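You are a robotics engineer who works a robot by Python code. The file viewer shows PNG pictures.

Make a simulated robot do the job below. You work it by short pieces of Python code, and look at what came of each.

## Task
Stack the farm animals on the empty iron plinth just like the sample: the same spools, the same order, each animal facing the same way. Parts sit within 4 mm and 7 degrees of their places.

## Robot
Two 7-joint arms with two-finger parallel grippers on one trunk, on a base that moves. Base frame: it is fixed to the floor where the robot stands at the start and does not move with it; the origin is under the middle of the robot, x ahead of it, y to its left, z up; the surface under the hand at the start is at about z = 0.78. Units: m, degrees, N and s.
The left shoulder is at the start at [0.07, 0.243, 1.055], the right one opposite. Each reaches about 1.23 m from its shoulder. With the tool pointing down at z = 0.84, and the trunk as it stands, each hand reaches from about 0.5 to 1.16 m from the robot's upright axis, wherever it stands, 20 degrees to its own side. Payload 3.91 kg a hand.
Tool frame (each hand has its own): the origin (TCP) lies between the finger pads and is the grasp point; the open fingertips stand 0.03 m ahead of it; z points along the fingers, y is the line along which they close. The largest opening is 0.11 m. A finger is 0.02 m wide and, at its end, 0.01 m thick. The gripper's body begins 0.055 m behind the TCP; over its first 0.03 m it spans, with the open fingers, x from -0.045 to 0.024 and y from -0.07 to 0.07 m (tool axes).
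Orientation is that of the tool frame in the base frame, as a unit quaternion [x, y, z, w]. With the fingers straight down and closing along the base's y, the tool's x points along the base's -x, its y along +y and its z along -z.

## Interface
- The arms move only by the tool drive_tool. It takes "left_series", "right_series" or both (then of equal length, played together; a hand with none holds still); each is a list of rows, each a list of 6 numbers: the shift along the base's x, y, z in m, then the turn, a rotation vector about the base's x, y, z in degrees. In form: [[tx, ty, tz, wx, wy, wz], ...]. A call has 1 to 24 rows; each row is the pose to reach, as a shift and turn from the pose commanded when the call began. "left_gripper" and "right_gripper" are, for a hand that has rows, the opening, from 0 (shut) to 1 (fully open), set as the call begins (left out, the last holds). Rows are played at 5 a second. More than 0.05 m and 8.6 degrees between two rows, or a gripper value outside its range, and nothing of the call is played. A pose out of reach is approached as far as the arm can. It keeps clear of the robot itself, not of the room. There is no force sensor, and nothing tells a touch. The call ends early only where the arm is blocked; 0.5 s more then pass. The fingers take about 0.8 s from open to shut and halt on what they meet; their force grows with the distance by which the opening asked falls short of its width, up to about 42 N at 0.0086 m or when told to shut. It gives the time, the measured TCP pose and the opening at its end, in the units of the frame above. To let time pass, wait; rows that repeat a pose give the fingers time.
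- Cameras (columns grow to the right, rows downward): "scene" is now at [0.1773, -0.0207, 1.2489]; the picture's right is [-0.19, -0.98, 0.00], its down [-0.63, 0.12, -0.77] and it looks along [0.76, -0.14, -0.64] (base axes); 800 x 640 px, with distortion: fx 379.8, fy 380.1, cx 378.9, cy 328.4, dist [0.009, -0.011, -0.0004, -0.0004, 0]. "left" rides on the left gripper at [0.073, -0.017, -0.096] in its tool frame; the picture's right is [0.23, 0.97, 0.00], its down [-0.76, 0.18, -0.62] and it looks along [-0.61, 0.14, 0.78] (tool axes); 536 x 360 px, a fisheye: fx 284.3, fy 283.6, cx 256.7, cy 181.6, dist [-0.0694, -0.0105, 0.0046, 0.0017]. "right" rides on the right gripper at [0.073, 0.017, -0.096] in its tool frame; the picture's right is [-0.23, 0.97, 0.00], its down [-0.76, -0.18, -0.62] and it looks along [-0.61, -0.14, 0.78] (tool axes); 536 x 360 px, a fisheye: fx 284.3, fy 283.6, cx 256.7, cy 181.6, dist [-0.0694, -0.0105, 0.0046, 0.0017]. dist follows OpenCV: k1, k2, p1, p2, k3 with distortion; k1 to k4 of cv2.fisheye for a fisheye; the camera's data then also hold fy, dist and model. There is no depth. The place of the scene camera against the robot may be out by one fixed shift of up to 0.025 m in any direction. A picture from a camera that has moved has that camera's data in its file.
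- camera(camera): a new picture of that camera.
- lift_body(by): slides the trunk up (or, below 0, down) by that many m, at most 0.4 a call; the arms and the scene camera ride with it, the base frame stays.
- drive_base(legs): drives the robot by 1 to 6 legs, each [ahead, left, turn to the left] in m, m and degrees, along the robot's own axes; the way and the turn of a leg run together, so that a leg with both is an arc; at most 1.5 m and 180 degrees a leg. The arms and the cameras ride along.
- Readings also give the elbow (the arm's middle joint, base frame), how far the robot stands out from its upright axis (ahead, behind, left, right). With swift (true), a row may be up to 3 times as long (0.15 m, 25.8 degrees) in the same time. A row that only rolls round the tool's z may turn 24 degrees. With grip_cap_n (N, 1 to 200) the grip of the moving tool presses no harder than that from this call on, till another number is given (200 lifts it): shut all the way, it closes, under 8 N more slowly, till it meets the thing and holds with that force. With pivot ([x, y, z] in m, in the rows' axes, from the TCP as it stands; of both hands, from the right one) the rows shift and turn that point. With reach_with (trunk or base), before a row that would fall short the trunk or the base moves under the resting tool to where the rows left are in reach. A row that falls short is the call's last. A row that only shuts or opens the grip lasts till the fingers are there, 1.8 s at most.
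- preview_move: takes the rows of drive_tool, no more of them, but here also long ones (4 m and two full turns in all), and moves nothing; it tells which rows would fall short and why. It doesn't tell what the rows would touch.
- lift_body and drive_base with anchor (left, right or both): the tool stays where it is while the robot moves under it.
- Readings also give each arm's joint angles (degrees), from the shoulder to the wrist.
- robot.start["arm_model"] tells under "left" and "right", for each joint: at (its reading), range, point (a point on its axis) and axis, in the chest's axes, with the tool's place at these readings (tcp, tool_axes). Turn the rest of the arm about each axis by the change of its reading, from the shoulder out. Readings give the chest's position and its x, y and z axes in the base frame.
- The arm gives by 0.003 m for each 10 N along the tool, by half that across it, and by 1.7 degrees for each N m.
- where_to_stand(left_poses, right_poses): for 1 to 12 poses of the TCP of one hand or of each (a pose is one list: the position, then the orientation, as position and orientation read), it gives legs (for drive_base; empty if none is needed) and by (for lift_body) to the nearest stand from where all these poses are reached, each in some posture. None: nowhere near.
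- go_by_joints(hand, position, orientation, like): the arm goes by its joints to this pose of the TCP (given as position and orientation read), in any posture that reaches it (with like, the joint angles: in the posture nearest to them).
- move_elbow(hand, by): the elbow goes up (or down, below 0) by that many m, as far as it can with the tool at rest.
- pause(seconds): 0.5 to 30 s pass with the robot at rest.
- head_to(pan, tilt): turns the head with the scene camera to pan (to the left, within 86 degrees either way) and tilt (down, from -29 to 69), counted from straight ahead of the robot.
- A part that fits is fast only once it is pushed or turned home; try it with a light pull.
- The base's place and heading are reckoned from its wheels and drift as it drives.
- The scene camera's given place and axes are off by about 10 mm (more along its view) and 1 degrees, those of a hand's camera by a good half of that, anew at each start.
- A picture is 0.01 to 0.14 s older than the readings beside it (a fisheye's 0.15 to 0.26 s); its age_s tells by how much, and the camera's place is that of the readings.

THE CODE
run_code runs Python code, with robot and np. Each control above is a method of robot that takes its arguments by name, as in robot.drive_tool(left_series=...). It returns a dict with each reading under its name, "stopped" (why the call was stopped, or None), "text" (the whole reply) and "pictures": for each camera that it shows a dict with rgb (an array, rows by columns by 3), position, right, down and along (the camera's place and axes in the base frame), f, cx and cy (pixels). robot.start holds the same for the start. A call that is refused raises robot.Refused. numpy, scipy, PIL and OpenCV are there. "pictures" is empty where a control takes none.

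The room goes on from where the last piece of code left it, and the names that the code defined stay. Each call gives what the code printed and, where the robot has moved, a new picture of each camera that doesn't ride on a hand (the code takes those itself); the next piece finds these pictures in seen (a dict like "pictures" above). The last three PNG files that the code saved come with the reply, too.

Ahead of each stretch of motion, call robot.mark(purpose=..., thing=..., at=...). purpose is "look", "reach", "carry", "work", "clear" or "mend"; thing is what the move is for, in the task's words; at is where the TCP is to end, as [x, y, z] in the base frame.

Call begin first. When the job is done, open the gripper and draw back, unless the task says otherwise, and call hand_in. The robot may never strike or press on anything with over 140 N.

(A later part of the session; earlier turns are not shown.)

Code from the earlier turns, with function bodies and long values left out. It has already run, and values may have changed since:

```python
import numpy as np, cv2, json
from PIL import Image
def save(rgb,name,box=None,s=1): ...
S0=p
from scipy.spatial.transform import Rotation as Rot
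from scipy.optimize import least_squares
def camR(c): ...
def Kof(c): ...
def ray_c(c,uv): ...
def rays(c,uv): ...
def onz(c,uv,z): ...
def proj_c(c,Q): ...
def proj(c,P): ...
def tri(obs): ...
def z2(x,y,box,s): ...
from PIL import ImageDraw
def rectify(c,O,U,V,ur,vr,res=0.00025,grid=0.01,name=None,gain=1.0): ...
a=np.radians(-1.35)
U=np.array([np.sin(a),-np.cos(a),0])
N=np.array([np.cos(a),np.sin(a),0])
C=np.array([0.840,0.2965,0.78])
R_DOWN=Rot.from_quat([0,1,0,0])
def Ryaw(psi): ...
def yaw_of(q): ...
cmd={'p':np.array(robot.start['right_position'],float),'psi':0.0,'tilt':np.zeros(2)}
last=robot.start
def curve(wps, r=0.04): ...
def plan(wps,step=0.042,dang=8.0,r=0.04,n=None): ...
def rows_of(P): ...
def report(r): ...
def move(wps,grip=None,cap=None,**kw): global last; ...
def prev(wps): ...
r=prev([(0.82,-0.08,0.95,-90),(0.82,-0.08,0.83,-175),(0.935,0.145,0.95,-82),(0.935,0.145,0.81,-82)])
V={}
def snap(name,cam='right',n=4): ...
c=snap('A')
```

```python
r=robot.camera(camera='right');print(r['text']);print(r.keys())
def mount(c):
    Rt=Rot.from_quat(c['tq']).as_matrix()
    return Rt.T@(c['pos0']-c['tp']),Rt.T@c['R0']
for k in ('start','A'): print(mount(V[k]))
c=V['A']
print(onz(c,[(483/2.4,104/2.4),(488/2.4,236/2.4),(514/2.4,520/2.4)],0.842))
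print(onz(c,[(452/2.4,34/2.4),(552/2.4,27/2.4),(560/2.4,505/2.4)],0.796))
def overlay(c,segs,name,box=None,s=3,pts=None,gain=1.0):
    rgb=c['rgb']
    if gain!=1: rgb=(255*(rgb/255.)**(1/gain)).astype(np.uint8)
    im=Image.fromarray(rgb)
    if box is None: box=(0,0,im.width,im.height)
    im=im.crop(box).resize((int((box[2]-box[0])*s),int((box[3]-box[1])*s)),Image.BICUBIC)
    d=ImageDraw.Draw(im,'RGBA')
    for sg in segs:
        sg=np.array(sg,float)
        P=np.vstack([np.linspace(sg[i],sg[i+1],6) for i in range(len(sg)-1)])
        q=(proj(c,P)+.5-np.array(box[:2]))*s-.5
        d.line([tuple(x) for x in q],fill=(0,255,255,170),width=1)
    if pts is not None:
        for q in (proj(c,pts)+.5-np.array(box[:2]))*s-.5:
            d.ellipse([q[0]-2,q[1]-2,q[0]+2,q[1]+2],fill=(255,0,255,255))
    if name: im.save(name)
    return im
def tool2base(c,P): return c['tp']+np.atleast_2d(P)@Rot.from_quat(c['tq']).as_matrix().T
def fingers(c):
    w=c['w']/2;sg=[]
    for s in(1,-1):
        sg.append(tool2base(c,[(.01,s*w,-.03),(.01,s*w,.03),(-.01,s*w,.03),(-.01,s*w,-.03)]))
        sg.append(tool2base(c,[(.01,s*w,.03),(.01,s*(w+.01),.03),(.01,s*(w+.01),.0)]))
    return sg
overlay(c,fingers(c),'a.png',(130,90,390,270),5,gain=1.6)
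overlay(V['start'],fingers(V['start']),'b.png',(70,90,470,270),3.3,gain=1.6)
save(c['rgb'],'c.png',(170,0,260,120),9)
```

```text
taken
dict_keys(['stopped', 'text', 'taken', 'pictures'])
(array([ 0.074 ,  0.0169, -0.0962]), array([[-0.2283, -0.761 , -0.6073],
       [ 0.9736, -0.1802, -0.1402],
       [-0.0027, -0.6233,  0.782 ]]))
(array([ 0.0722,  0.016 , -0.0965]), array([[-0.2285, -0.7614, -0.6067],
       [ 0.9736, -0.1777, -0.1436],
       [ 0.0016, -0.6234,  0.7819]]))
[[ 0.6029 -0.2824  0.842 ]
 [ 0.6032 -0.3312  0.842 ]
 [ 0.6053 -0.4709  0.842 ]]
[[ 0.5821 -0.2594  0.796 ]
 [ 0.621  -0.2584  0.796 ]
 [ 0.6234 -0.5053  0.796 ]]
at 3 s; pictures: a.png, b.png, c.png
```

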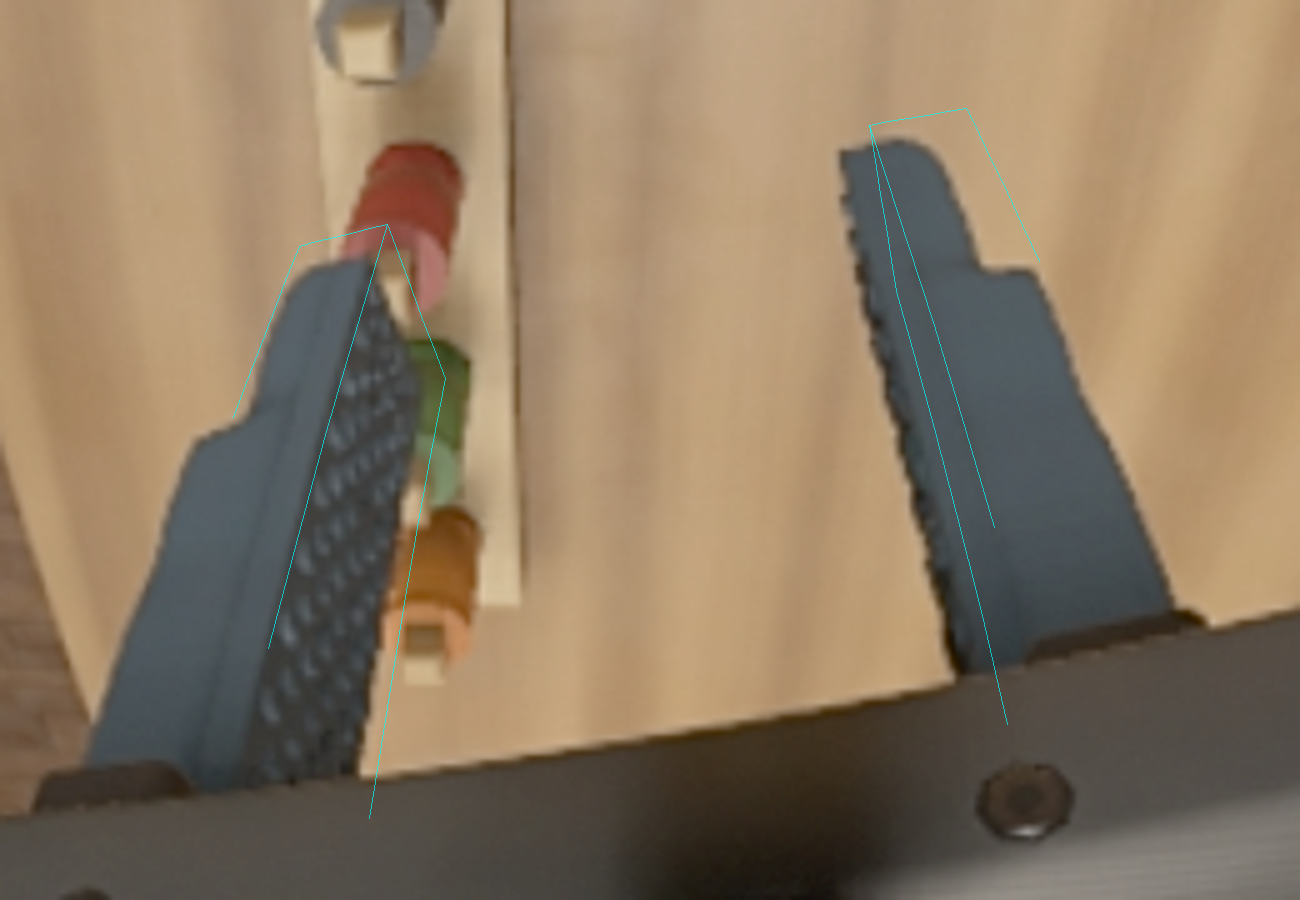

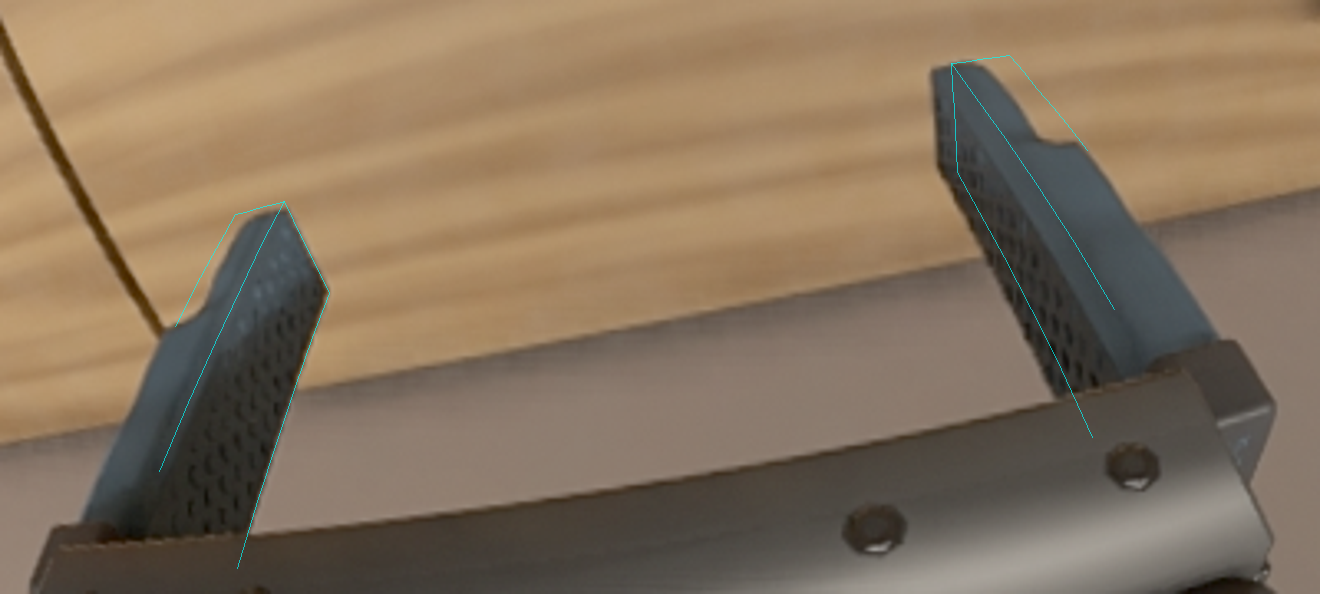

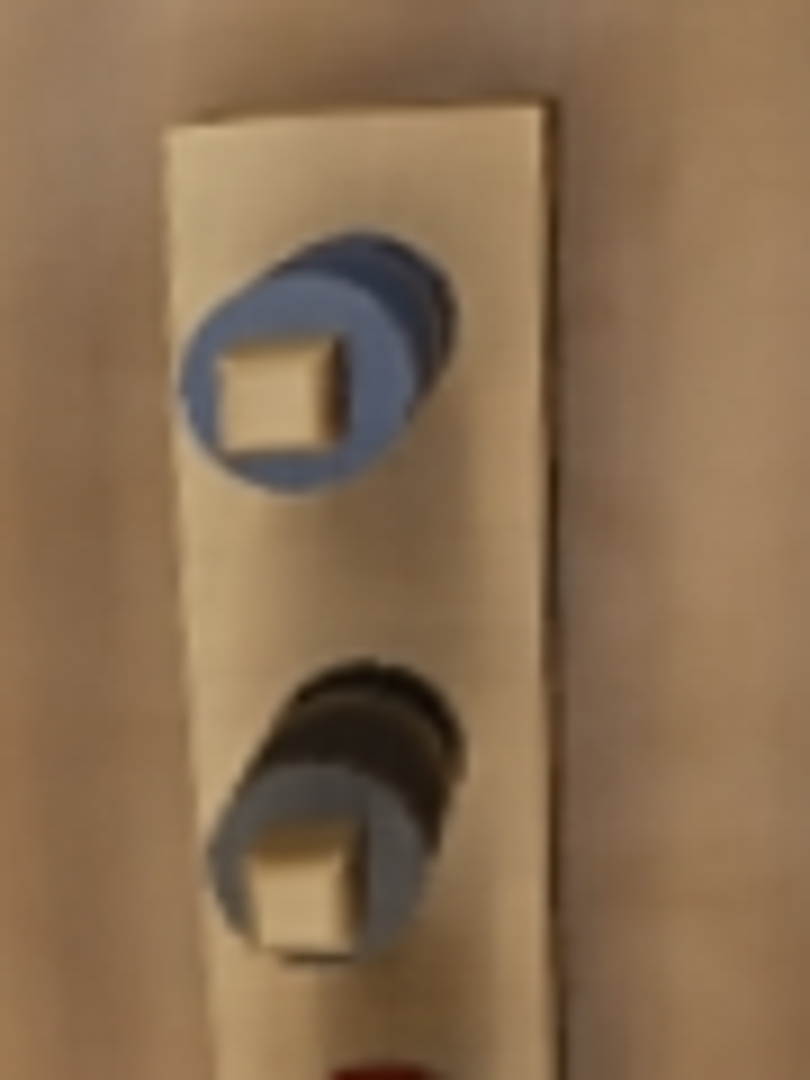

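```python
print(last['text'])
for i in range(2):
    r=robot.pause(seconds=0.5);print(r['text'])
    c=robot.camera(camera='right')['pictures']['right'];print({k:v for k,v in c.items() if k in('position','right','down','along','age_s')})
print({k:v for k,v in V['A'].items() if k in('position','right','down','along','age_s')})
for k in ('S0',):print({k:v for k,v in V[k].items() if k in('position','right','down','along','age_s')})
print({k:v for k,v in seen['scene'].items() if k in('position','right','down','along','age_s')})
```

```text
clock: 3.4
left_position: [0.7498, 0.3949, 1.0706]
left_orientation: [0.0, 1.0, 0.0, -0.001]
left_grip_width: 0.1101
left_joint angles: [85.5, 57.3, -60.9, 101.3, 92.4, -115.0, 43.8]
left_elbow: [0.3908, 0.676, 1.0545]
right_position: [0.6484, -0.3171, 0.9656]
right_orientation: [0.607, 0.795, 0.0, 0.001]
right_grip_width: 0.0498
right_joint angles: [93.6, 63.8, -81.9, 120.5, -83.3, 98.6, -48.0]
right_elbow: [0.339, -0.7106, 1.0821]
right joints allow a turn about the tool's z of: [220.0, -120.0]
trunk travel left (down, up): [-0.5, 0.44]
robot x, y, heading: [-0.0, -0.0026, 0.1]
stands out: [0.818, 0.27, 0.776, 0.797]
chest position: [0.0096, 0.0014, 1.0589]
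chest axes: [[1.0, -0.0001, -0.0086], [0.0001, 1.0, -0.0001], [0.0086, 0.0001, 1.0]]
head pan, tilt: [-10.7, 39.1]
clock: 3.9
left_position: [0.7499, 0.395, 1.0705]
left_orientation: [0.0, 1.0, 0.0, -0.001]
left_grip_width: 0.1101
left_joint angles: [85.5, 57.3, -60.9, 101.3, 92.4, -115.0, 43.8]
left_elbow: [0.3908, 0.676, 1.0545]
right_position: [0.6484, -0.3171, 0.9654]
right_orientation: [0.607, 0.795, -0.001, 0.0]
right_grip_width: 0.0498
right_joint angles: [93.5, 63.8, -81.9, 120.4, -83.3, 98.7, -48.0]
right_elbow: [0.339, -0.7106, 1.0821]
trunk travel left (down, up): [-0.5, 0.44]
robot x, y, heading: [-0.0, -0.0026, 0.1]
stands out: [0.818, 0.27, 0.776, 0.797]
chest position: [0.0097, 0.0014, 1.0589]
chest axes: [[1.0, 0.0, -0.0087], [0.0, 1.0, -0.0001], [0.0087, 0.0001, 1.0]]
head pan, tilt: [-10.7, 39.1]
{'position': array([ 0.6448, -0.2431,  1.0618]), 'right': array([ 0.9993,  0.0364, -0.0006]), 'down': array([ 0.0288, -0.7805,  0.6245]), 'along': array([ 0.0222, -0.6241, -0.781 ]), 'age_s': 0.23}
clock: 4.4
left_position: [0.7499, 0.395, 1.0705]
left_orientation: [0.0, 1.0, 0.0, -0.001]
left_grip_width: 0.1101
left_joint angles: [85.5, 57.3, -60.9, 101.3, 92.4, -115.0, 43.8]
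left_elbow: [0.3908, 0.676, 1.0545]
right_position: [0.6484, -0.317, 0.9654]
right_orientation: [0.607, 0.795, -0.001, 0.0]
right_grip_width: 0.0498
right_joint angles: [93.5, 63.8, -81.9, 120.4, -83.3, 98.7, -48.0]
right_elbow: [0.339, -0.7106, 1.0821]
trunk travel left (down, up): [-0.5, 0.44]
robot x, y, heading: [-0.0, -0.0026, 0.1]
stands out: [0.818, 0.27, 0.776, 0.797]
chest position: [0.0097, 0.0014, 1.0589]
chest axes: [[1.0, 0.0, -0.0087], [0.0, 1.0, -0.0001], [0.0087, 0.0001, 1.0]]
head pan, tilt: [-10.7, 39.1]
{'position': array([ 0.6448, -0.243 ,  1.0618]), 'right': array([ 0.9993,  0.0364, -0.0007]), 'down': array([ 0.0288, -0.7804,  0.6245]), 'along': array([ 0.0222, -0.6241, -0.781 ]), 'age_s': 0.21}
{'position': array([ 0.6447, -0.2431,  1.062 ]), 'right': array([ 0.9993,  0.0361, -0.    ]), 'down': array([ 0.0282, -0.7805,  0.6244]), 'along': array([ 0.0225, -0.624 , -0.7811]), 'age_s': 0.218}
{'position': array([ 0.1773, -0.0207,  1.2489]), 'right': array([-0.186 , -0.9825,  0.0026]), 'down': array([-0.6269,  0.1166, -0.7703]), 'along': array([ 0.7566, -0.1449, -0.6377]), 'age_s': 0.051}
{'position': array([ 0.1756, -0.0216,  1.253 ]), 'right': array([-0.186 , -0.9825,  0.0017]), 'down': array([-0.6258,  0.1172, -0.7711]), 'along': array([ 0.7574, -0.1445, -0.6367]), 'age_s': 0.051}
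at 4 s; pictures: scene
```

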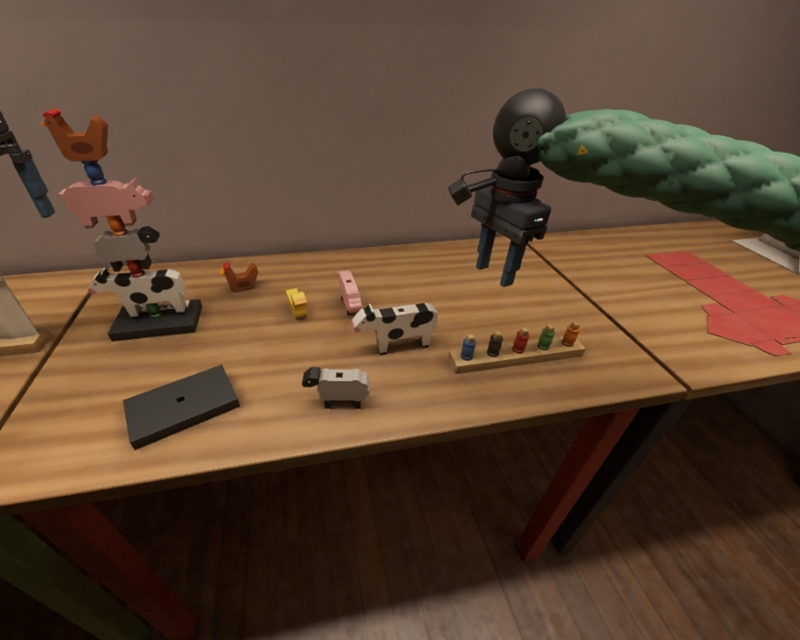

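```python
snap('A');snap('SA','scene')
robot.mark(purpose='reach',thing='green spool',at=[0.604,-0.426,0.832])
move([(0.608,-0.405,0.905,-89.5)])
c=snap('B');print(c['position'],mount(c));save(c['rgb'],'a.png',s=2.4)
```

```text
t 5.8 pos [0.6053, -0.4071, 0.9069] err mm [-2.7 -2.1  1.9] ypr [-89.35   0.24   0.24] cmdpsi -89.5 w 0.0498 stopped None
   q [88.3, 75.4, -82.9, 124.1, -87.3, 94.6, -41.8] elbow [0.2411, -0.756, 1.0574] chest [0.0094, -0.0004, 1.0588]
[ 0.6224 -0.3341  1.0019] (array([ 0.0732,  0.0175, -0.0948]), array([[-0.2288, -0.76  , -0.6083],
       [ 0.9735, -0.1781, -0.1438],
       [ 0.0009, -0.6251,  0.7806]]))
at 6 s; pictures: scene, a.png
```

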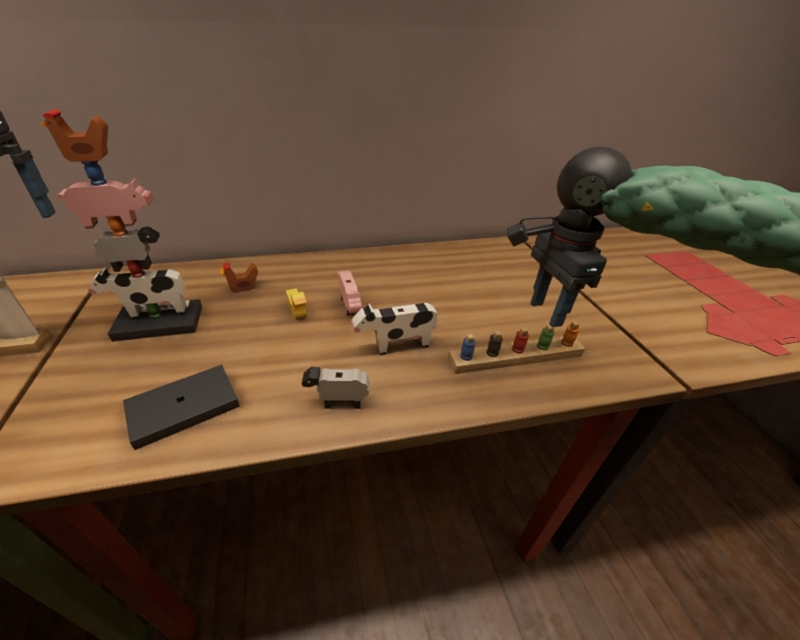

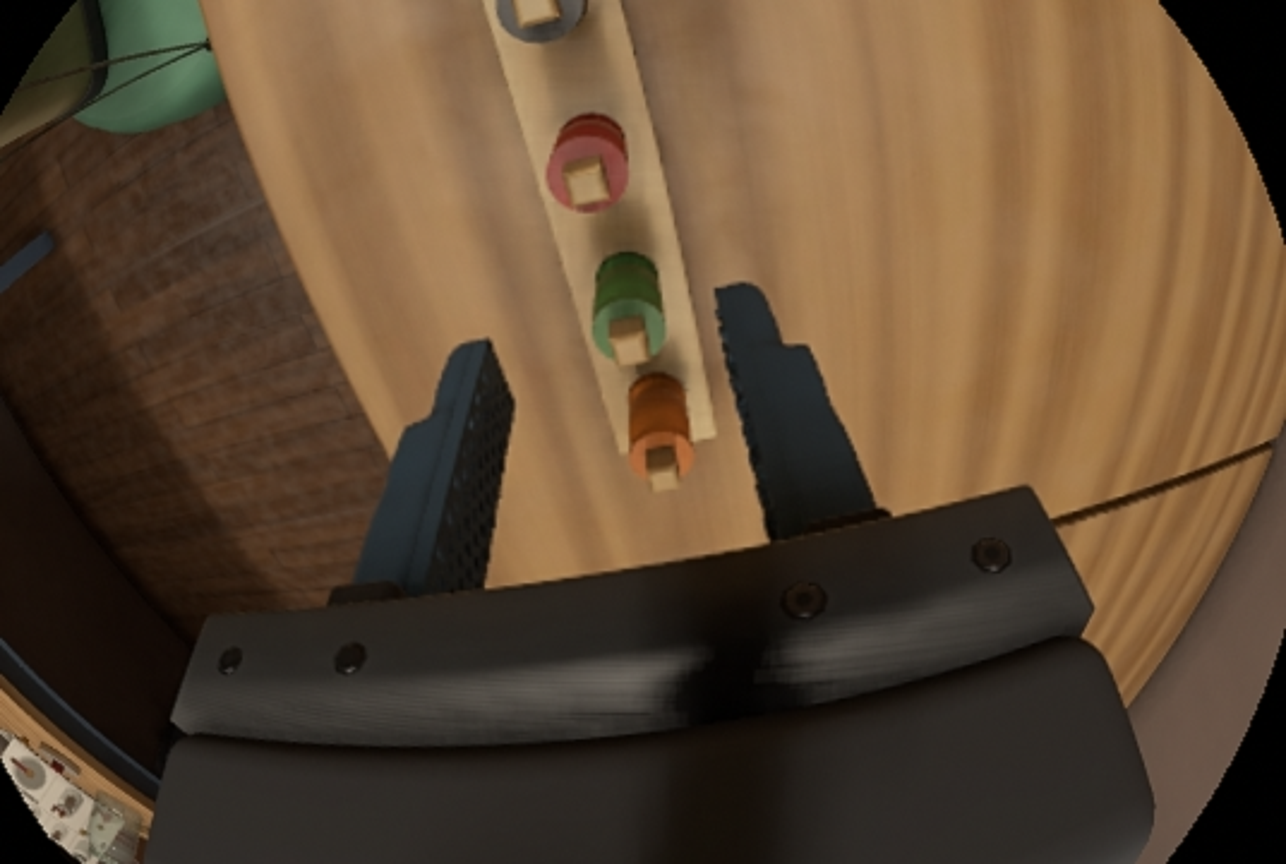

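```python
from scipy.ndimage import map_coordinates, gaussian_filter
MT=np.array([0.073,0.017,-0.096])
al=np.array([-0.6070,-0.1424,0.7818]);al/=np.linalg.norm(al);ri=np.array([al[1],-al[0],0]);ri/=np.linalg.norm(ri)
MR=np.array([ri,np.cross(al,ri),al]).T
print(MR)
def toolpose(c):
    Rt=c['R0']@MR.T; return c['pos0']-Rt@MT,Rt
def tool2base(c,P):
    p,R=toolpose(c);return p+np.atleast_2d(P)@R.T
def base2tool(c,P):
    p,R=toolpose(c);return (np.atleast_2d(P)-p)@R
def tinfo(c):
    p,R=toolpose(c);return p,yaw_of(Rot.from_matrix(R).as_quat()),R[:,2]
G=dict(dx=0.,dy=0.,dz=0.,rx=0.,ry=0.,rz=0.)   # true mount minus nominal, in tool axes (m, rad)
def campose(c,g):
    p,R=toolpose(c)
    if 'name' in c and c['name']+'_x' in g:
        n=c['name'];p=p+np.array([g[n+'_x'],g[n+'_y'],g[n+'_z']]);R=Rot.from_rotvec([g[n+'_a'],g[n+'_b'],g[n+'_c']]).as_matrix()@R
    return p+R@(MT+[g['dx'],g['dy'],g['dz']]),R@Rot.from_rotvec([g['rx'],g['ry'],g['rz']]).as_matrix()@MR
def pj(c,P,g):
    if c['model']!='fisheye': return proj(c,P)
    p,R=campose(c,g);return proj_c(c,(np.atleast_2d(P)-p)@R)
def apply(c,g=None):
    if c['model']=='fisheye':
        p,R=campose(c,g or G);c['position']=p;c['right'],c['down'],c['along']=R.T
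    return c
for k in('start','A','B'):print(k,tinfo(V[k]),V[k]['cmd'],V[k]['tp'])
def measure(c,q,nrm,rng=3.0):
    if 'sm' not in c: c['sm']=gaussian_filter(c['f32'],(0.5,0.5,0))
    t=np.arange(-rng-1,rng+1.01,0.125);tan=np.c_[-nrm[:,1],nrm[:,0]]
    prof=0
    for o in(-0.6,0,0.6):
        X=q[:,None,:]+t[None,:,None]*nrm[:,None,:]+o*tan[:,None,:]
        prof=prof+np.stack([map_coordinates(c['sm'][...,k],[X[...,1],X[...,0]],order=3,mode='nearest',prefilter=False) for k in range(3)],-1)/3
    gr=np.linalg.norm(prof[:,8:]-prof[:,:-8],axis=-1);tt=t[4:-4]
    wgt=np.exp(-0.5*(tt/(rng*0.9))**2)
    off=np.zeros(len(q));st=np.zeros(len(q))
    for j in range(len(q)):
        g=gr[j];pk=[i for i in range(1,len(g)-1) if g[i]>=g[i-1] and g[i]>g[i+1]]
        if not pk: continue
        i=max(pk,key=lambda i:g[i]*wgt[i]);den=g[i-1]-2*g[i]+g[i+1]
        off[j]=tt[i]+(0.125*0.5*(g[i-1]-g[i+1])/den if den<0 else 0);st[j]=g[i]
    H,W=c['f32'].shape[:2]
    ok=(q[:,0]>3)&(q[:,0]<W-4)&(q[:,1]>2)&(q[:,1]<H-3)
    return q+off[:,None]*nrm,st*ok
# a feature: (view name, fn(g,t)->Nx3 base points, t array, weight)
def fit(feats,g0,free,prior=None,rngs=(4,2.5,1.5,1.2),minst=4,pts=(),verbose=True,sig=0.3):
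    g=dict(g0);prior=prior or {}
    for rng in rngs:
        obs=[]
        for vn,fn,t,w in feats:
            c=V[vn];q=pj(c,fn(g,t),g);q2=pj(c,fn(g,t+1e-3),g);tn=q2-q;tn/=np.linalg.norm(tn,axis=1)[:,None]
            nrm=np.c_[-tn[:,1],tn[:,0]];m,st=measure(c,q,nrm,rng);k=st>minst
            if k.sum(): obs.append((c,fn,t[k],m[k],nrm[k],w*np.minimum(1,st[k]/12),vn))
        def res(x,split=False):
            h=dict(g);h.update(zip(free,x))
            r=[((pj(c,fn(h,t),h)-m)*n).sum(1)*(1 if split else w/sig) for c,fn,t,m,n,w,vn in obs]
            r+=[(pj(V[vn],fn(h),h)[0]-np.array(uv))*(1 if split else w/sig) for vn,fn,uv,w in pts]
            if split: return r
            r=np.concatenate(r);r=np.sign(r)*np.sqrt(4*np.log1p(r*r/4)) if rng<2 else np.sign(r)*np.sqrt(18*(np.sqrt(1+r*r/9)-1))
            return np.r_[r,[(h[k]-m)/s for k,(m,s) in prior.items() if k in free]]
        sol=least_squares(res,[g[k] for k in free],x_scale=1e-3,diff_step=None,max_nfev=30)
        g.update(zip(free,map(float,sol.x)))
    cov=np.linalg.pinv(sol.jac.T@sol.jac);rs=res(sol.x,True)
    if verbose:
        a=np.concatenate(rs);print('n',len(a),'rms',round(float(np.sqrt(np.mean(a**2))),3),'med',round(float(np.median(np.abs(a))),3))
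        print('; '.join('%s %.2f±%.2f'%(k,g[k]*1000,np.sqrt(cov[i,i])*1000) for i,k in enumerate(free)))
    fit.obs=obs;fit.rs=rs
    return g
def show(vn,feats,g,name,box=None,s=5,gain=1.2,meas=True):
    c=V[vn];rgb=(255*(np.clip(c['f32'],0,255)/255.)**(1/gain)).astype(np.uint8);im=Image.fromarray(rgb)
    if box is None:
        q=np.vstack([pj(c,fn(g,t),g) for v,fn,t,w in feats if v==vn])
        box=(int(max(0,q[:,0].min()-12)),int(max(0,q[:,1].min()-12)),int(min(im.width,q[:,0].max()+12)),int(min(im.height,q[:,1].max()+12)))
        s=min(12,1100/max(box[2]-box[0],box[3]-box[1]))
    im=im.crop(box).resize((int((box[2]-box[0])*s),int((box[3]-box[1])*s)),Image.BICUBIC);d=ImageDraw.Draw(im,'RGBA')
    tr=lambda q:(q+.5-np.array(box[:2]))*s-.5
    for v,fn,t,w in feats:
        if v==vn: d.line([tuple(x) for x in tr(pj(c,fn(g,t),g))],fill=(0,255,255,200),width=1)
    if meas and hasattr(fit,'obs'):
        for o in fit.obs:
            if o[6]==vn:
                for q in tr(o[3]): d.ellipse([q[0]-1,q[1]-1,q[0]+1,q[1]+1],fill=(255,0,255,255))
    if name: im.save(name)
    return im
def side(ims,name):
    W=sum(i.width for i in ims);H=max(i.height for i in ims);o=Image.new('RGB',(W,H));x=0
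    for i in ims:o.paste(i,(x,0));x+=i.width
    o.save(name)
A=V['A'];B=V['B']
def px(x,y,s=2.4,b=(0,0)): return z2(x,y,b,s)
print(tri([(A,px(514,531)),(B,px(663,477))]))
print(tri([(A,px(560,505)),(B,px(716,437))]))
print(onz(B,[px(586,186),px(630,349),px(663,477)],0.842))
save(B['rgb'],'a.png',(210,35,310,215),7)
for k in ('start','B'):
    pass
side([overlay(B,[],None,(170,130,230,190),10,gain=1.6),overlay(B,[],None,(285,105,345,165),10,gain=1.6)],'b.png')
side([overlay(V['start'],[],None,(125,140,185,200),10,gain=1.6),overlay(V['start'],[],None,(340,95,400,155),10,gain=1.6)],'c.png')
```

```text
[[-0.2284 -0.7612 -0.607 ]
 [ 0.9736 -0.1786 -0.1424]
 [ 0.     -0.6235  0.7818]]
start (array([ 0.8371, -0.2928,  1.083 ]), array([ 0.0059,  0.0945, -0.0742]), array([-0.0016, -0.0013, -1.    ])) [ 0.8381 -0.293   1.0828  0.    ] [ 0.8381 -0.293   1.0828]
A (array([ 0.6476, -0.318 ,  0.9659]), array([-74.7124,   0.0359,  -0.0768]), array([-0.0006, -0.0013, -1.    ])) [  0.65   -0.315   0.965 -75.   ] [ 0.6484 -0.3171  0.9656]
B (array([ 0.6057, -0.407 ,  0.9058]), array([-89.3782,   0.3215,   0.1397]), array([-0.0056,  0.0024, -1.    ])) [  0.608  -0.405   0.905 -89.5  ] [ 0.6053 -0.4071  0.9069]
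(array([ 0.6049, -0.4749,  0.8446]), [array([-0.1, -0.1]), array([0.2, 0.1])])
(array([ 0.6235, -0.4943,  0.806 ]), [array([-0.3, -0.2]), array([0.5, 0.2])])
[[ 0.6034 -0.3806  0.842 ]
 [ 0.604  -0.4289  0.842 ]
 [ 0.6044 -0.4771  0.842 ]]
at 6 s; pictures: a.png, b.png, c.png
```

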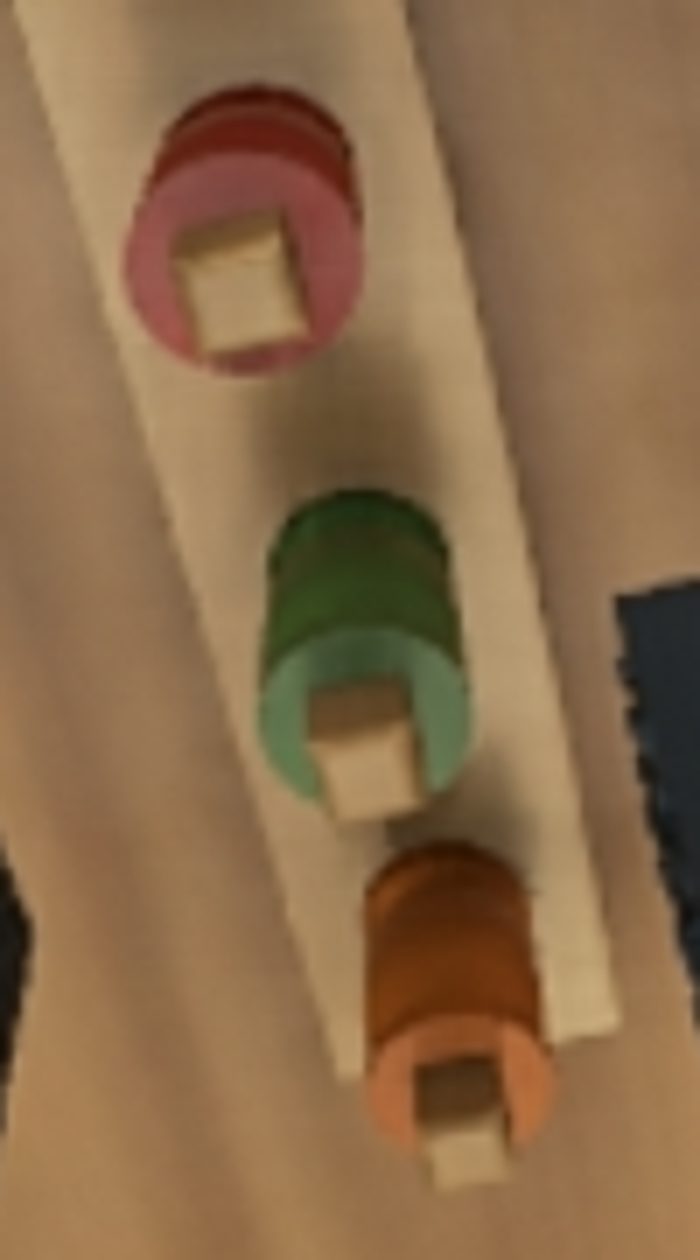

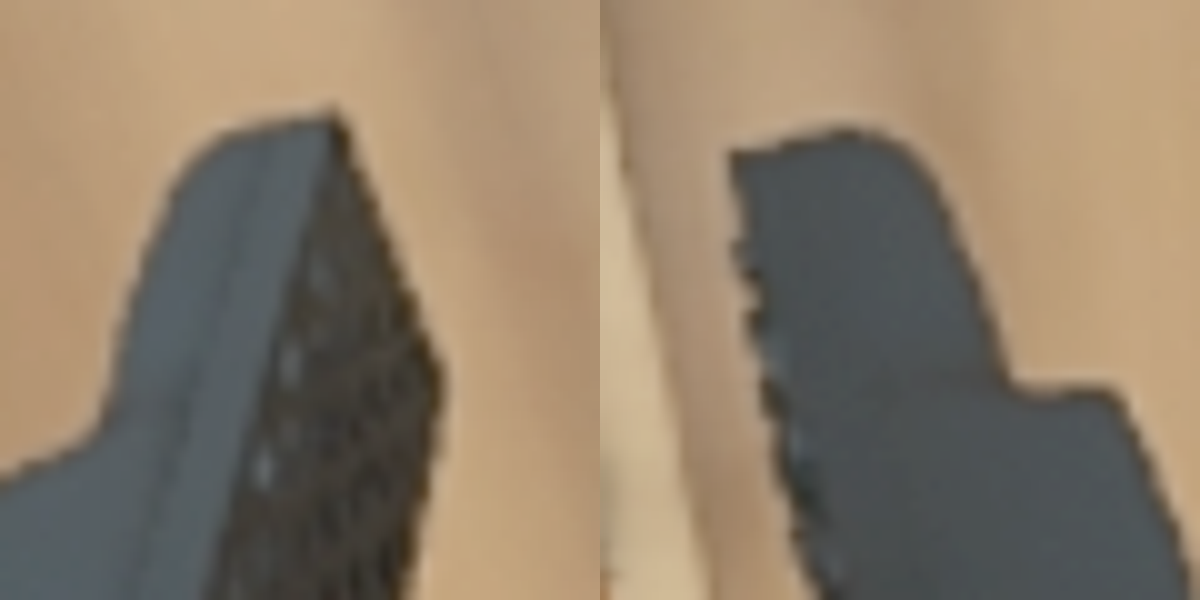

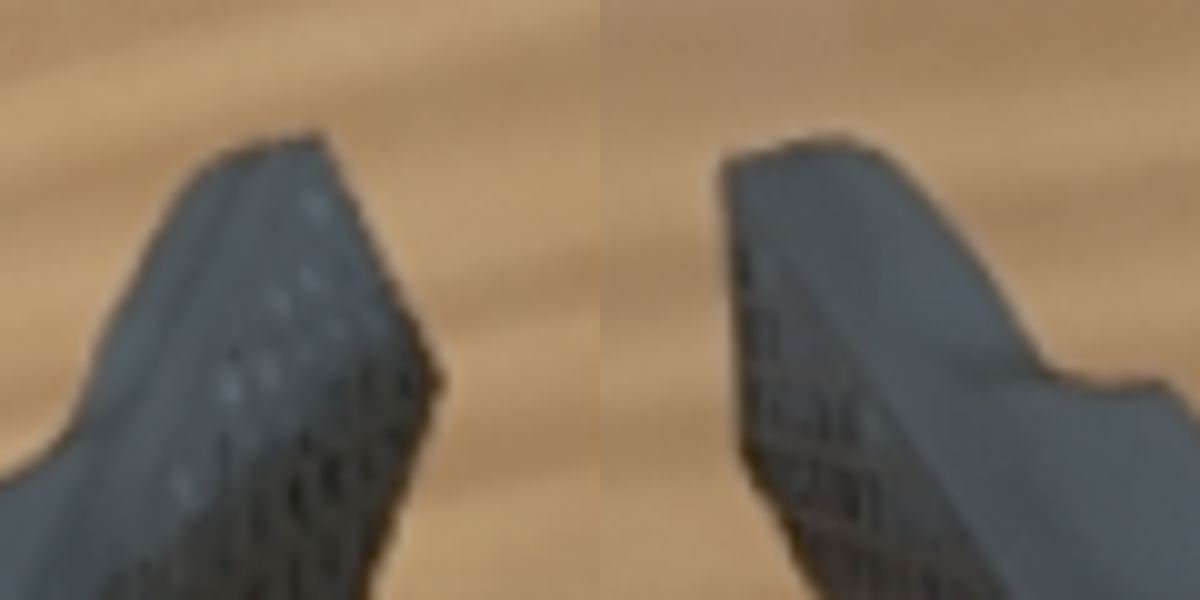

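```python
for k in V: V[k]['name']=k
def fpt(vn,sx,sy):
    return lambda g: tool2base(V[vn],[(sx*g['fx'],sy*(V[vn]['w']/2+g['fo']),g['fz'])])
FP=[('B',fpt('B',1,-1),px(338,110,10,(170,130)),.6),('B',fpt('B',-1,-1),px(443,372,10,(170,130)),.5),('B',fpt('B',1,1),px(131,150,10,(285,105)),.6),
    ('start',fpt('start',1,-1),px(322,135,10,(125,140)),.6),('start',fpt('start',-1,-1),px(443,380,10,(125,140)),.5),
    ('start',fpt('start',1,1),px(124,163,10,(340,95)),.6),('start',fpt('start',-1,1),px(142,452,10,(340,95)),.5)]
G.update(fx=0.01,fz=0.03,fo=0.)
PR=dict(dx=(0,.004),dy=(0,.004),dz=(0,.004),rx=(0,.008),ry=(0,.008),rz=(0,.008),fx=(.01,.0005),fz=(.03,.0007),fo=(0,.001))
MF=['dx','dy','dz','rx','ry','rz','fx','fz','fo']
g=fit([],G,MF,PR,rngs=(3,),pts=FP);print(fit.rs)
# rack model: frame at (kx,ky), yaw ka; s along rack toward -y
def rk(g,u,v,z):
    ca,sa=np.cos(g['ka']),np.sin(g['ka']);u,v,z=np.broadcast_arrays(u,v,z)
    return np.c_[g['kx']+ca*u-sa*v,g['ky']+sa*u+ca*v,z]
IDX=dict(blue=2,black=1,red=0,green=-1,orange=-2)
def sp_c(g,n): 
    p=rk(g,0,IDX[n]*g['ks'],0)[0];return p[0]+g.get(n+'u',0),p[1]+g.get(n+'v',0)
def circ(n,top):
    def f(g,t):
        x,y=sp_c(g,n);z=g['kz']+(g['sh'] if top else 0.001);r=g['sr']
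        return np.c_[x+r*np.cos(t),y+r*np.sin(t),z+0*t]
    return f
def rside(s): return lambda g,t: rk(g,s*g['kw'],t,g['kz'])
def rend(s): return lambda g,t: rk(g,t,s*g['kl'],g['kz'])
g.update(kx=0.6035,ky=-0.3795,ka=0.009,ks=0.048,kz=0.798,sh=0.036,sr=0.0105,kw=0.0195,kl=0.120)
D=lambda a,b,n:np.radians(np.linspace(a,b,n))
L=np.linspace
FE=[('A',circ('blue',1),D(0,350,30),1),('A',circ('black',1),D(-40,200,20),1),('A',circ('orange',1),D(-20,140,10),.7),
    ('A',circ('blue',0),D(0,100,8),1),('A',circ('black',0),D(10,130,8),1),('A',circ('red',0),D(20,140,8),1),
    ('A',rside(1),L(-.115,.115,40),.5),('A',rside(-1),L(.105,.115,3),.5),('A',rside(-1),L(0.01,.08,12),.5),('A',rend(1),L(-.016,.016,8),.7),
    ('B',circ('red',1),D(-50,230,26),1),('B',circ('green',1),D(-40,220,22),1),('B',circ('orange',1),D(-20,200,18),1),('B',circ('black',1),D(200,340,12),1),
    ('B',circ('red',0),D(20,140,10),1),('B',circ('green',0),D(20,150,10),1),('B',circ('orange',0),D(20,150,10),1),
    ('B',rside(1),L(-.115,.04,30),.5),('B',rside(-1),L(-.115,.04,30),.5),('B',rend(-1),L(.011,.017,3),.5)]
RF=['kx','ky','ka','ks','kz','sh','sr','kw','kl']
side([show('A',FE,g,None,meas=False),show('B',FE,g,None,meas=False)],'a.png')
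g=fit(FE,g,MF+RF,PR,pts=FP,rngs=(5,3,2,1.5,1.2))
side([show('A',FE,g,None),show('B',FE,g,None)],'b.png')
```

```text
n 14 rms 0.294 med 0.271
dx 4.12±1.15; dy 2.67±1.07; dz -6.14±1.31; rx -5.29±5.82; ry -0.58±7.49; rz 7.23±3.75; fx 9.29±0.15; fz 30.19±0.69; fo 0.92±0.32
[array([ 0.161 , -0.0241]), array([0.2903, 0.5236]), array([-0.0879,  0.5273]), array([-0.3332, -0.3836]), array([-0.0974, -0.325 ]), array([-0.063 , -0.3067]), array([0.2514, 0.0447])]
n 332 rms 0.266 med 0.139
dx 3.49±0.60; dy 1.41±0.19; dz -6.57±1.12; rx -12.53±1.20; ry 4.34±1.69; rz 4.41±1.64; fx 9.27±0.15; fz 30.20±0.69; fo 0.87±0.29; kx 605.98±0.17; ky -377.37±0.55; ka 7.28±1.66; ks 49.92±0.08; kz 795.83±1.32; sh 37.01±0.24; sr 10.93±0.03; kw 19.80±0.07; kl 124.89±0.27
at 6 s; pictures: a.png, b.png
```

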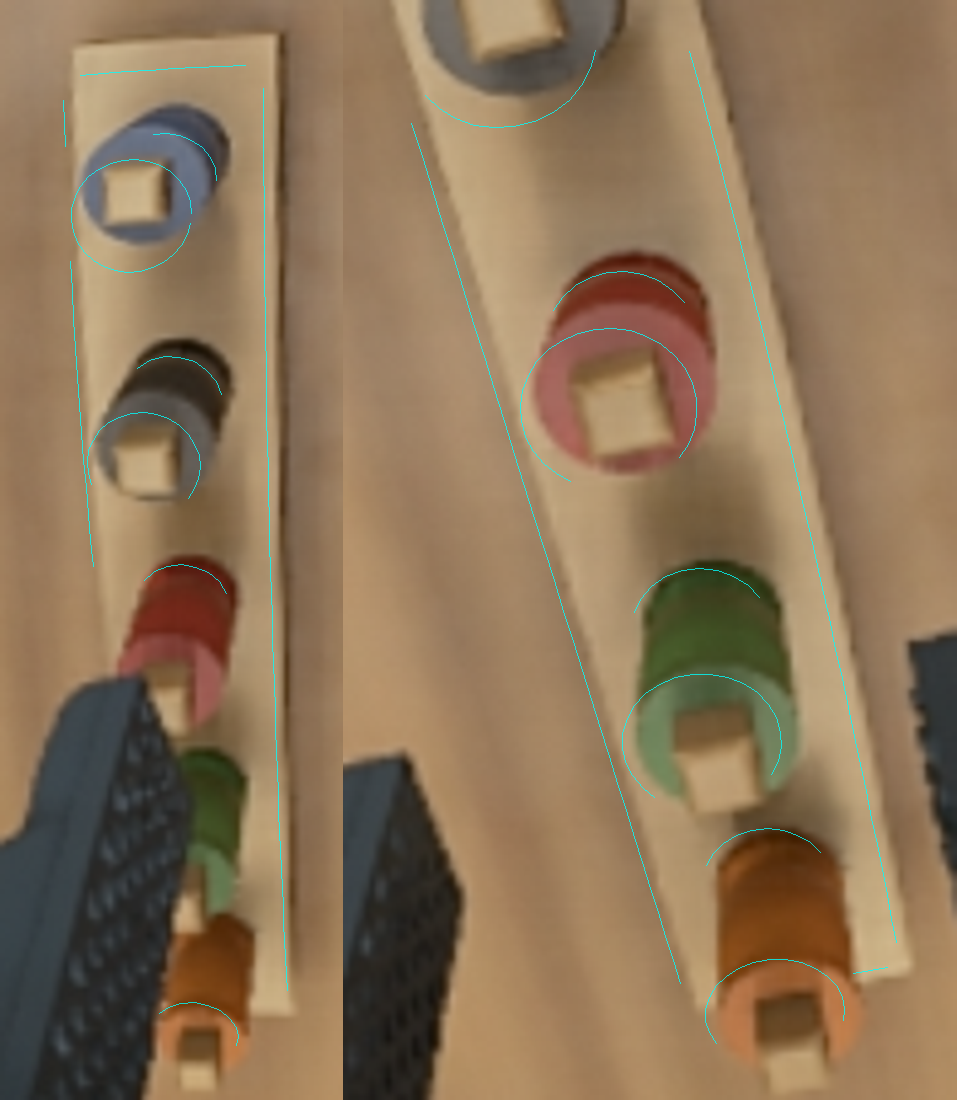

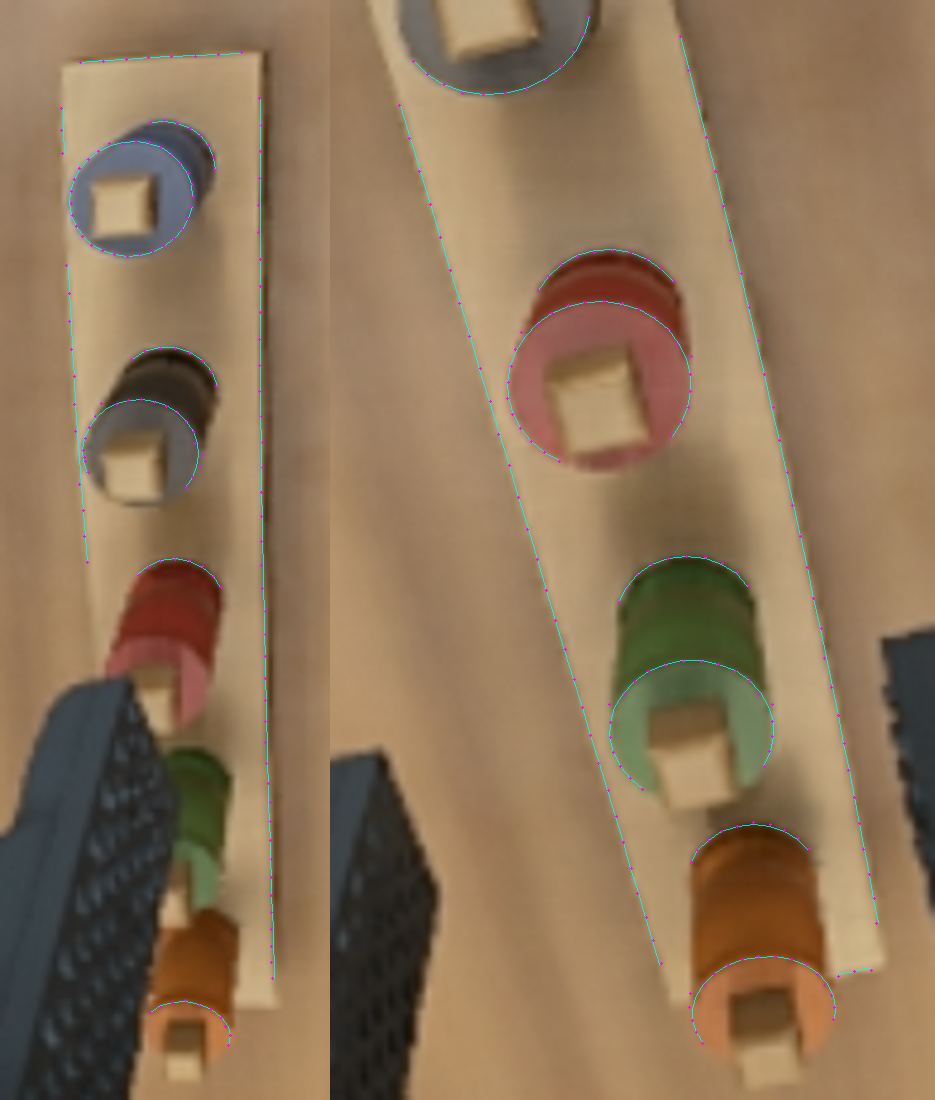

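```python
G=g
for k in ('start','A','B'): apply(V[k])
def Rcmd(psi,tl): return Rot.from_rotvec([np.radians(tl[0]),np.radians(tl[1]),0])*Ryaw(psi)
def rows_of(P,TL=None):
    out=[];R0=Rcmd(cmd['psi'],cmd['tilt'])
    for i,p in enumerate(P):
        tl=cmd['tilt'] if TL is None else TL[i]
        rv=(Rcmd(p[3],tl)*R0.inv()).as_rotvec(degrees=True);d=p[3]-cmd['psi']
        if abs(d)>170 and rv[2]*d<0: rv=rv*(1-360/np.linalg.norm(rv))
        out.append([float(v) for v in list(p[:3]-cmd['p'])+list(rv)])
    return out
LOG=[]
def state(c=None):
    if c is None:
        c=dict(robot.camera(camera='right')['pictures']['right']);c['pos0']=np.array(c['position']);c['R0']=camR(c)
    p,R=toolpose(c);z=R[:,2]
    tl=np.degrees([z[1],-z[0]])      # turn about base x, y that takes straight-down to the tool's z
    Rz=(Rot.from_rotvec([np.radians(tl[0]),np.radians(tl[1]),0]).inv()*Rot.from_matrix(R)*R_DOWN.inv()).as_rotvec(degrees=True)[2]
    Rz=cmd['psi']+(Rz-cmd['psi']+180)%360-180
    return p,Rz,tl
def report(r):
    p,psi,tl=state();LOG.append((cmd['p'].copy(),cmd['psi'],cmd['tilt'].copy(),p,psi,tl))
    print('t',r['clock'],'tool',p,'psi %.2f'%psi,'tilt',np.round(tl,2),'| minus cmd mm',np.round((p-cmd['p'])*1000,1),'%.2f'%(psi-cmd['psi']),np.round(tl-cmd['tilt'],2),'w',r['right_grip_width'],'stopped',r['stopped'])
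    print('   q',r['right_joint angles'],'elbow',r['right_elbow'],'chest',r['chest position'],'read',r['right_position'])
def move(wps,grip=None,cap=None,tilt=None,hold=0,**kw):
    global last
    P=plan(wps,**kw)
    t1=cmd['tilt'] if tilt is None else np.array(tilt,float)
    TL=np.linspace(cmd['tilt'],t1,len(P)+1)[1:]
    if hold: P=np.vstack([P]+[P[-1]]*hold);TL=np.vstack([TL]+[TL[-1]]*hold)
    for i in range(0,len(P),24):
        Q=P[i:i+24];T=TL[i:i+24];a={}
        if grip is not None:a['right_gripper']=float(grip)
        if cap is not None:a['grip_cap_n']=cap
        r=robot.drive_tool(right_series=rows_of(Q,T),**a)
        cmd['p']=Q[-1,:3].copy();cmd['psi']=float(Q[-1,3]);cmd['tilt']=T[-1].copy();last=r
        if r['stopped']: print(r['text']);break
    report(r);return r
def goto(wps,tilt=(0,0),**kw):
    # waypoints are wanted real poses; the last seen offset is fed forward
    p,psi,tl=state();off=np.r_[p-cmd['p'],psi-cmd['psi']];to=tl-cmd['tilt']
    return move([np.array(w,float)-off for w in wps],tilt=None if tilt is None else np.array(tilt)-to,**kw)
def grip(v,cap=None):
    global last
    a={} if cap is None else {'grip_cap_n':cap}
    last=robot.drive_tool(right_series=[[0,0,0,0,0,0]],right_gripper=float(v),**a);report(last);return last
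_snap=snap
def snap(name,cam='right',n=5):
    c=_snap(name,cam,n);c['name']=name
    if cam=='right': apply(c)
    return c
print(state())
x,y=sp_c(G,'green');print(x,y)
goto([(x,y,0.872,-89.58),(x,y,0.831,-89.58)],step=0.025,r=0.02)
c=snap('C');save(c['rgb'],'a.png',s=2.4)
```

```text
(array([ 0.6057, -0.407 ,  0.9058]), np.float64(-89.37779452523318), array([0.1397, 0.3215]))
0.6063473228371765 -0.42728477160196093
t 7.4 tool [ 0.6054 -0.4264  0.8306] psi -89.80 tilt [ 0.02 -0.06] | minus cmd mm [-3.3 -1.2  0.4] -0.10 [0.16 0.26] w 0.0498 stopped None
   q [82.2, 77.0, -85.1, 123.4, -93.4, 88.3, -43.8] elbow [0.2243, -0.7646, 1.0414] chest [0.0092, -0.0005, 1.0588] read [0.6055, -0.4262, 0.8323]
at 7 s; pictures: scene, a.png
```

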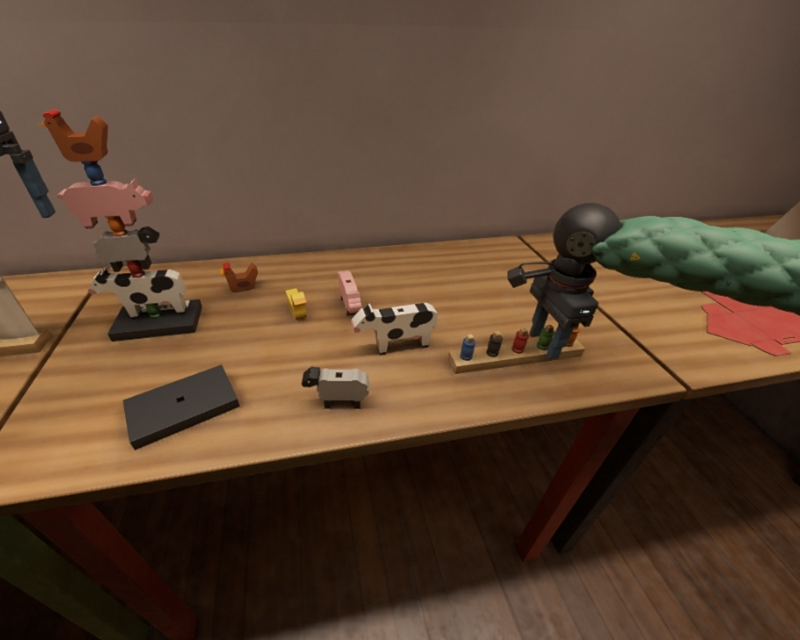

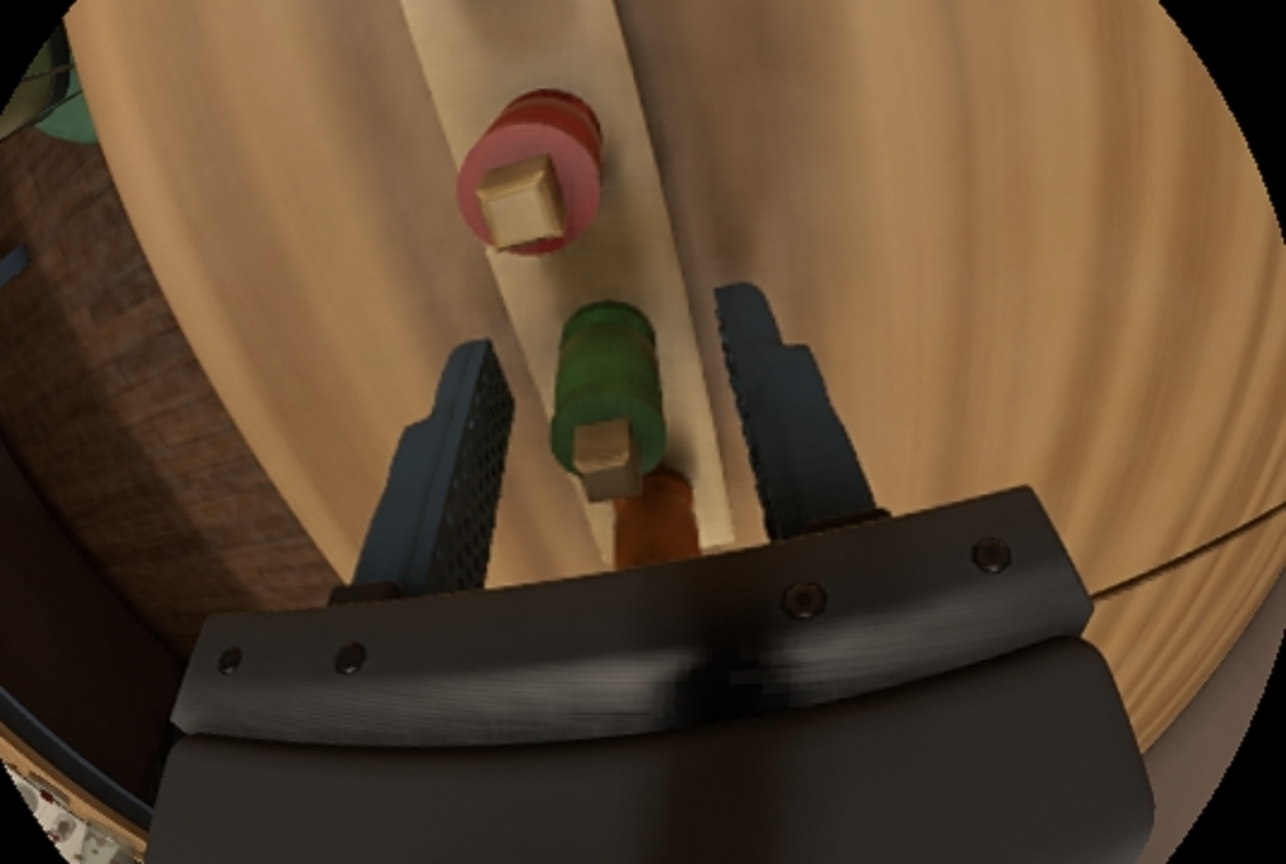

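```python
FE+=[('C',circ('red',1),D(-30,200,30),1),('C',circ('green',1),D(-40,220,26),1),('C',circ('red',0),D(10,130,12),1),('C',circ('green',0),D(20,150,12),1),('C',circ('orange',0),D(10,80,6),1),
     ('C',rside(1),L(-.115,.015,30),.5),('C',rside(-1),L(-.065,-0.02,10),.5),('C',rside(-1),L(0.003,0.015,6),.5)]
g=dict(G)
ind=[n+a for n in IDX for a in 'uv']
for k in ind: g[k]=0.;PR[k]=(0,.0002)
g=fit(FE,g,MF+RF+ind,PR,pts=FP,rngs=(3,2,1.5,1.2))
show('C',FE,g,'a.png')
G=g
for k in ('start','A','B','C'): apply(V[k])
x,y=sp_c(G,'green');print(x,y,base2tool(V['C'],[(x,y,G['kz']),(x,y,G['kz']+G['sh'])]))
side([overlay(V['C'],[],None,(185,40,260,115),9,gain=1.3),overlay(V['C'],[],None,(220,140,295,215),9,gain=1.6)],'b.png')
```

```text
n 457 rms 0.446 med 0.216
dx -1.86±0.63; dy 3.57±0.17; dz 1.71±1.19; rx 3.92±0.59; ry 7.99±0.55; rz 9.37±1.75; fx 8.75±0.15; fz 30.34±0.69; fo -1.56±0.36; kx 604.53±0.16; ky -381.20±0.65; ka 2.93±1.83; ks 49.55±0.09; kz 789.83±1.35; sh 36.38±0.14; sr 10.92±0.03; kw 19.67±0.05; kl 124.09±0.22; blueu 0.41±0.10; bluev 0.20±0.16; blacku 0.49±0.08; blackv -0.22±0.12; redu 0.39±0.06; redv -0.22±0.10; greenu 0.48±0.06; greenv -0.08±0.12; orangeu 0.42±0.09; orangev 0.13±0.16
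0.6051488703394241 -0.4308302043159084 [[-0.0044 -0.0003  0.0407]
 [-0.0044 -0.0002  0.0044]]
at 7 s; pictures: a.png, b.png
```

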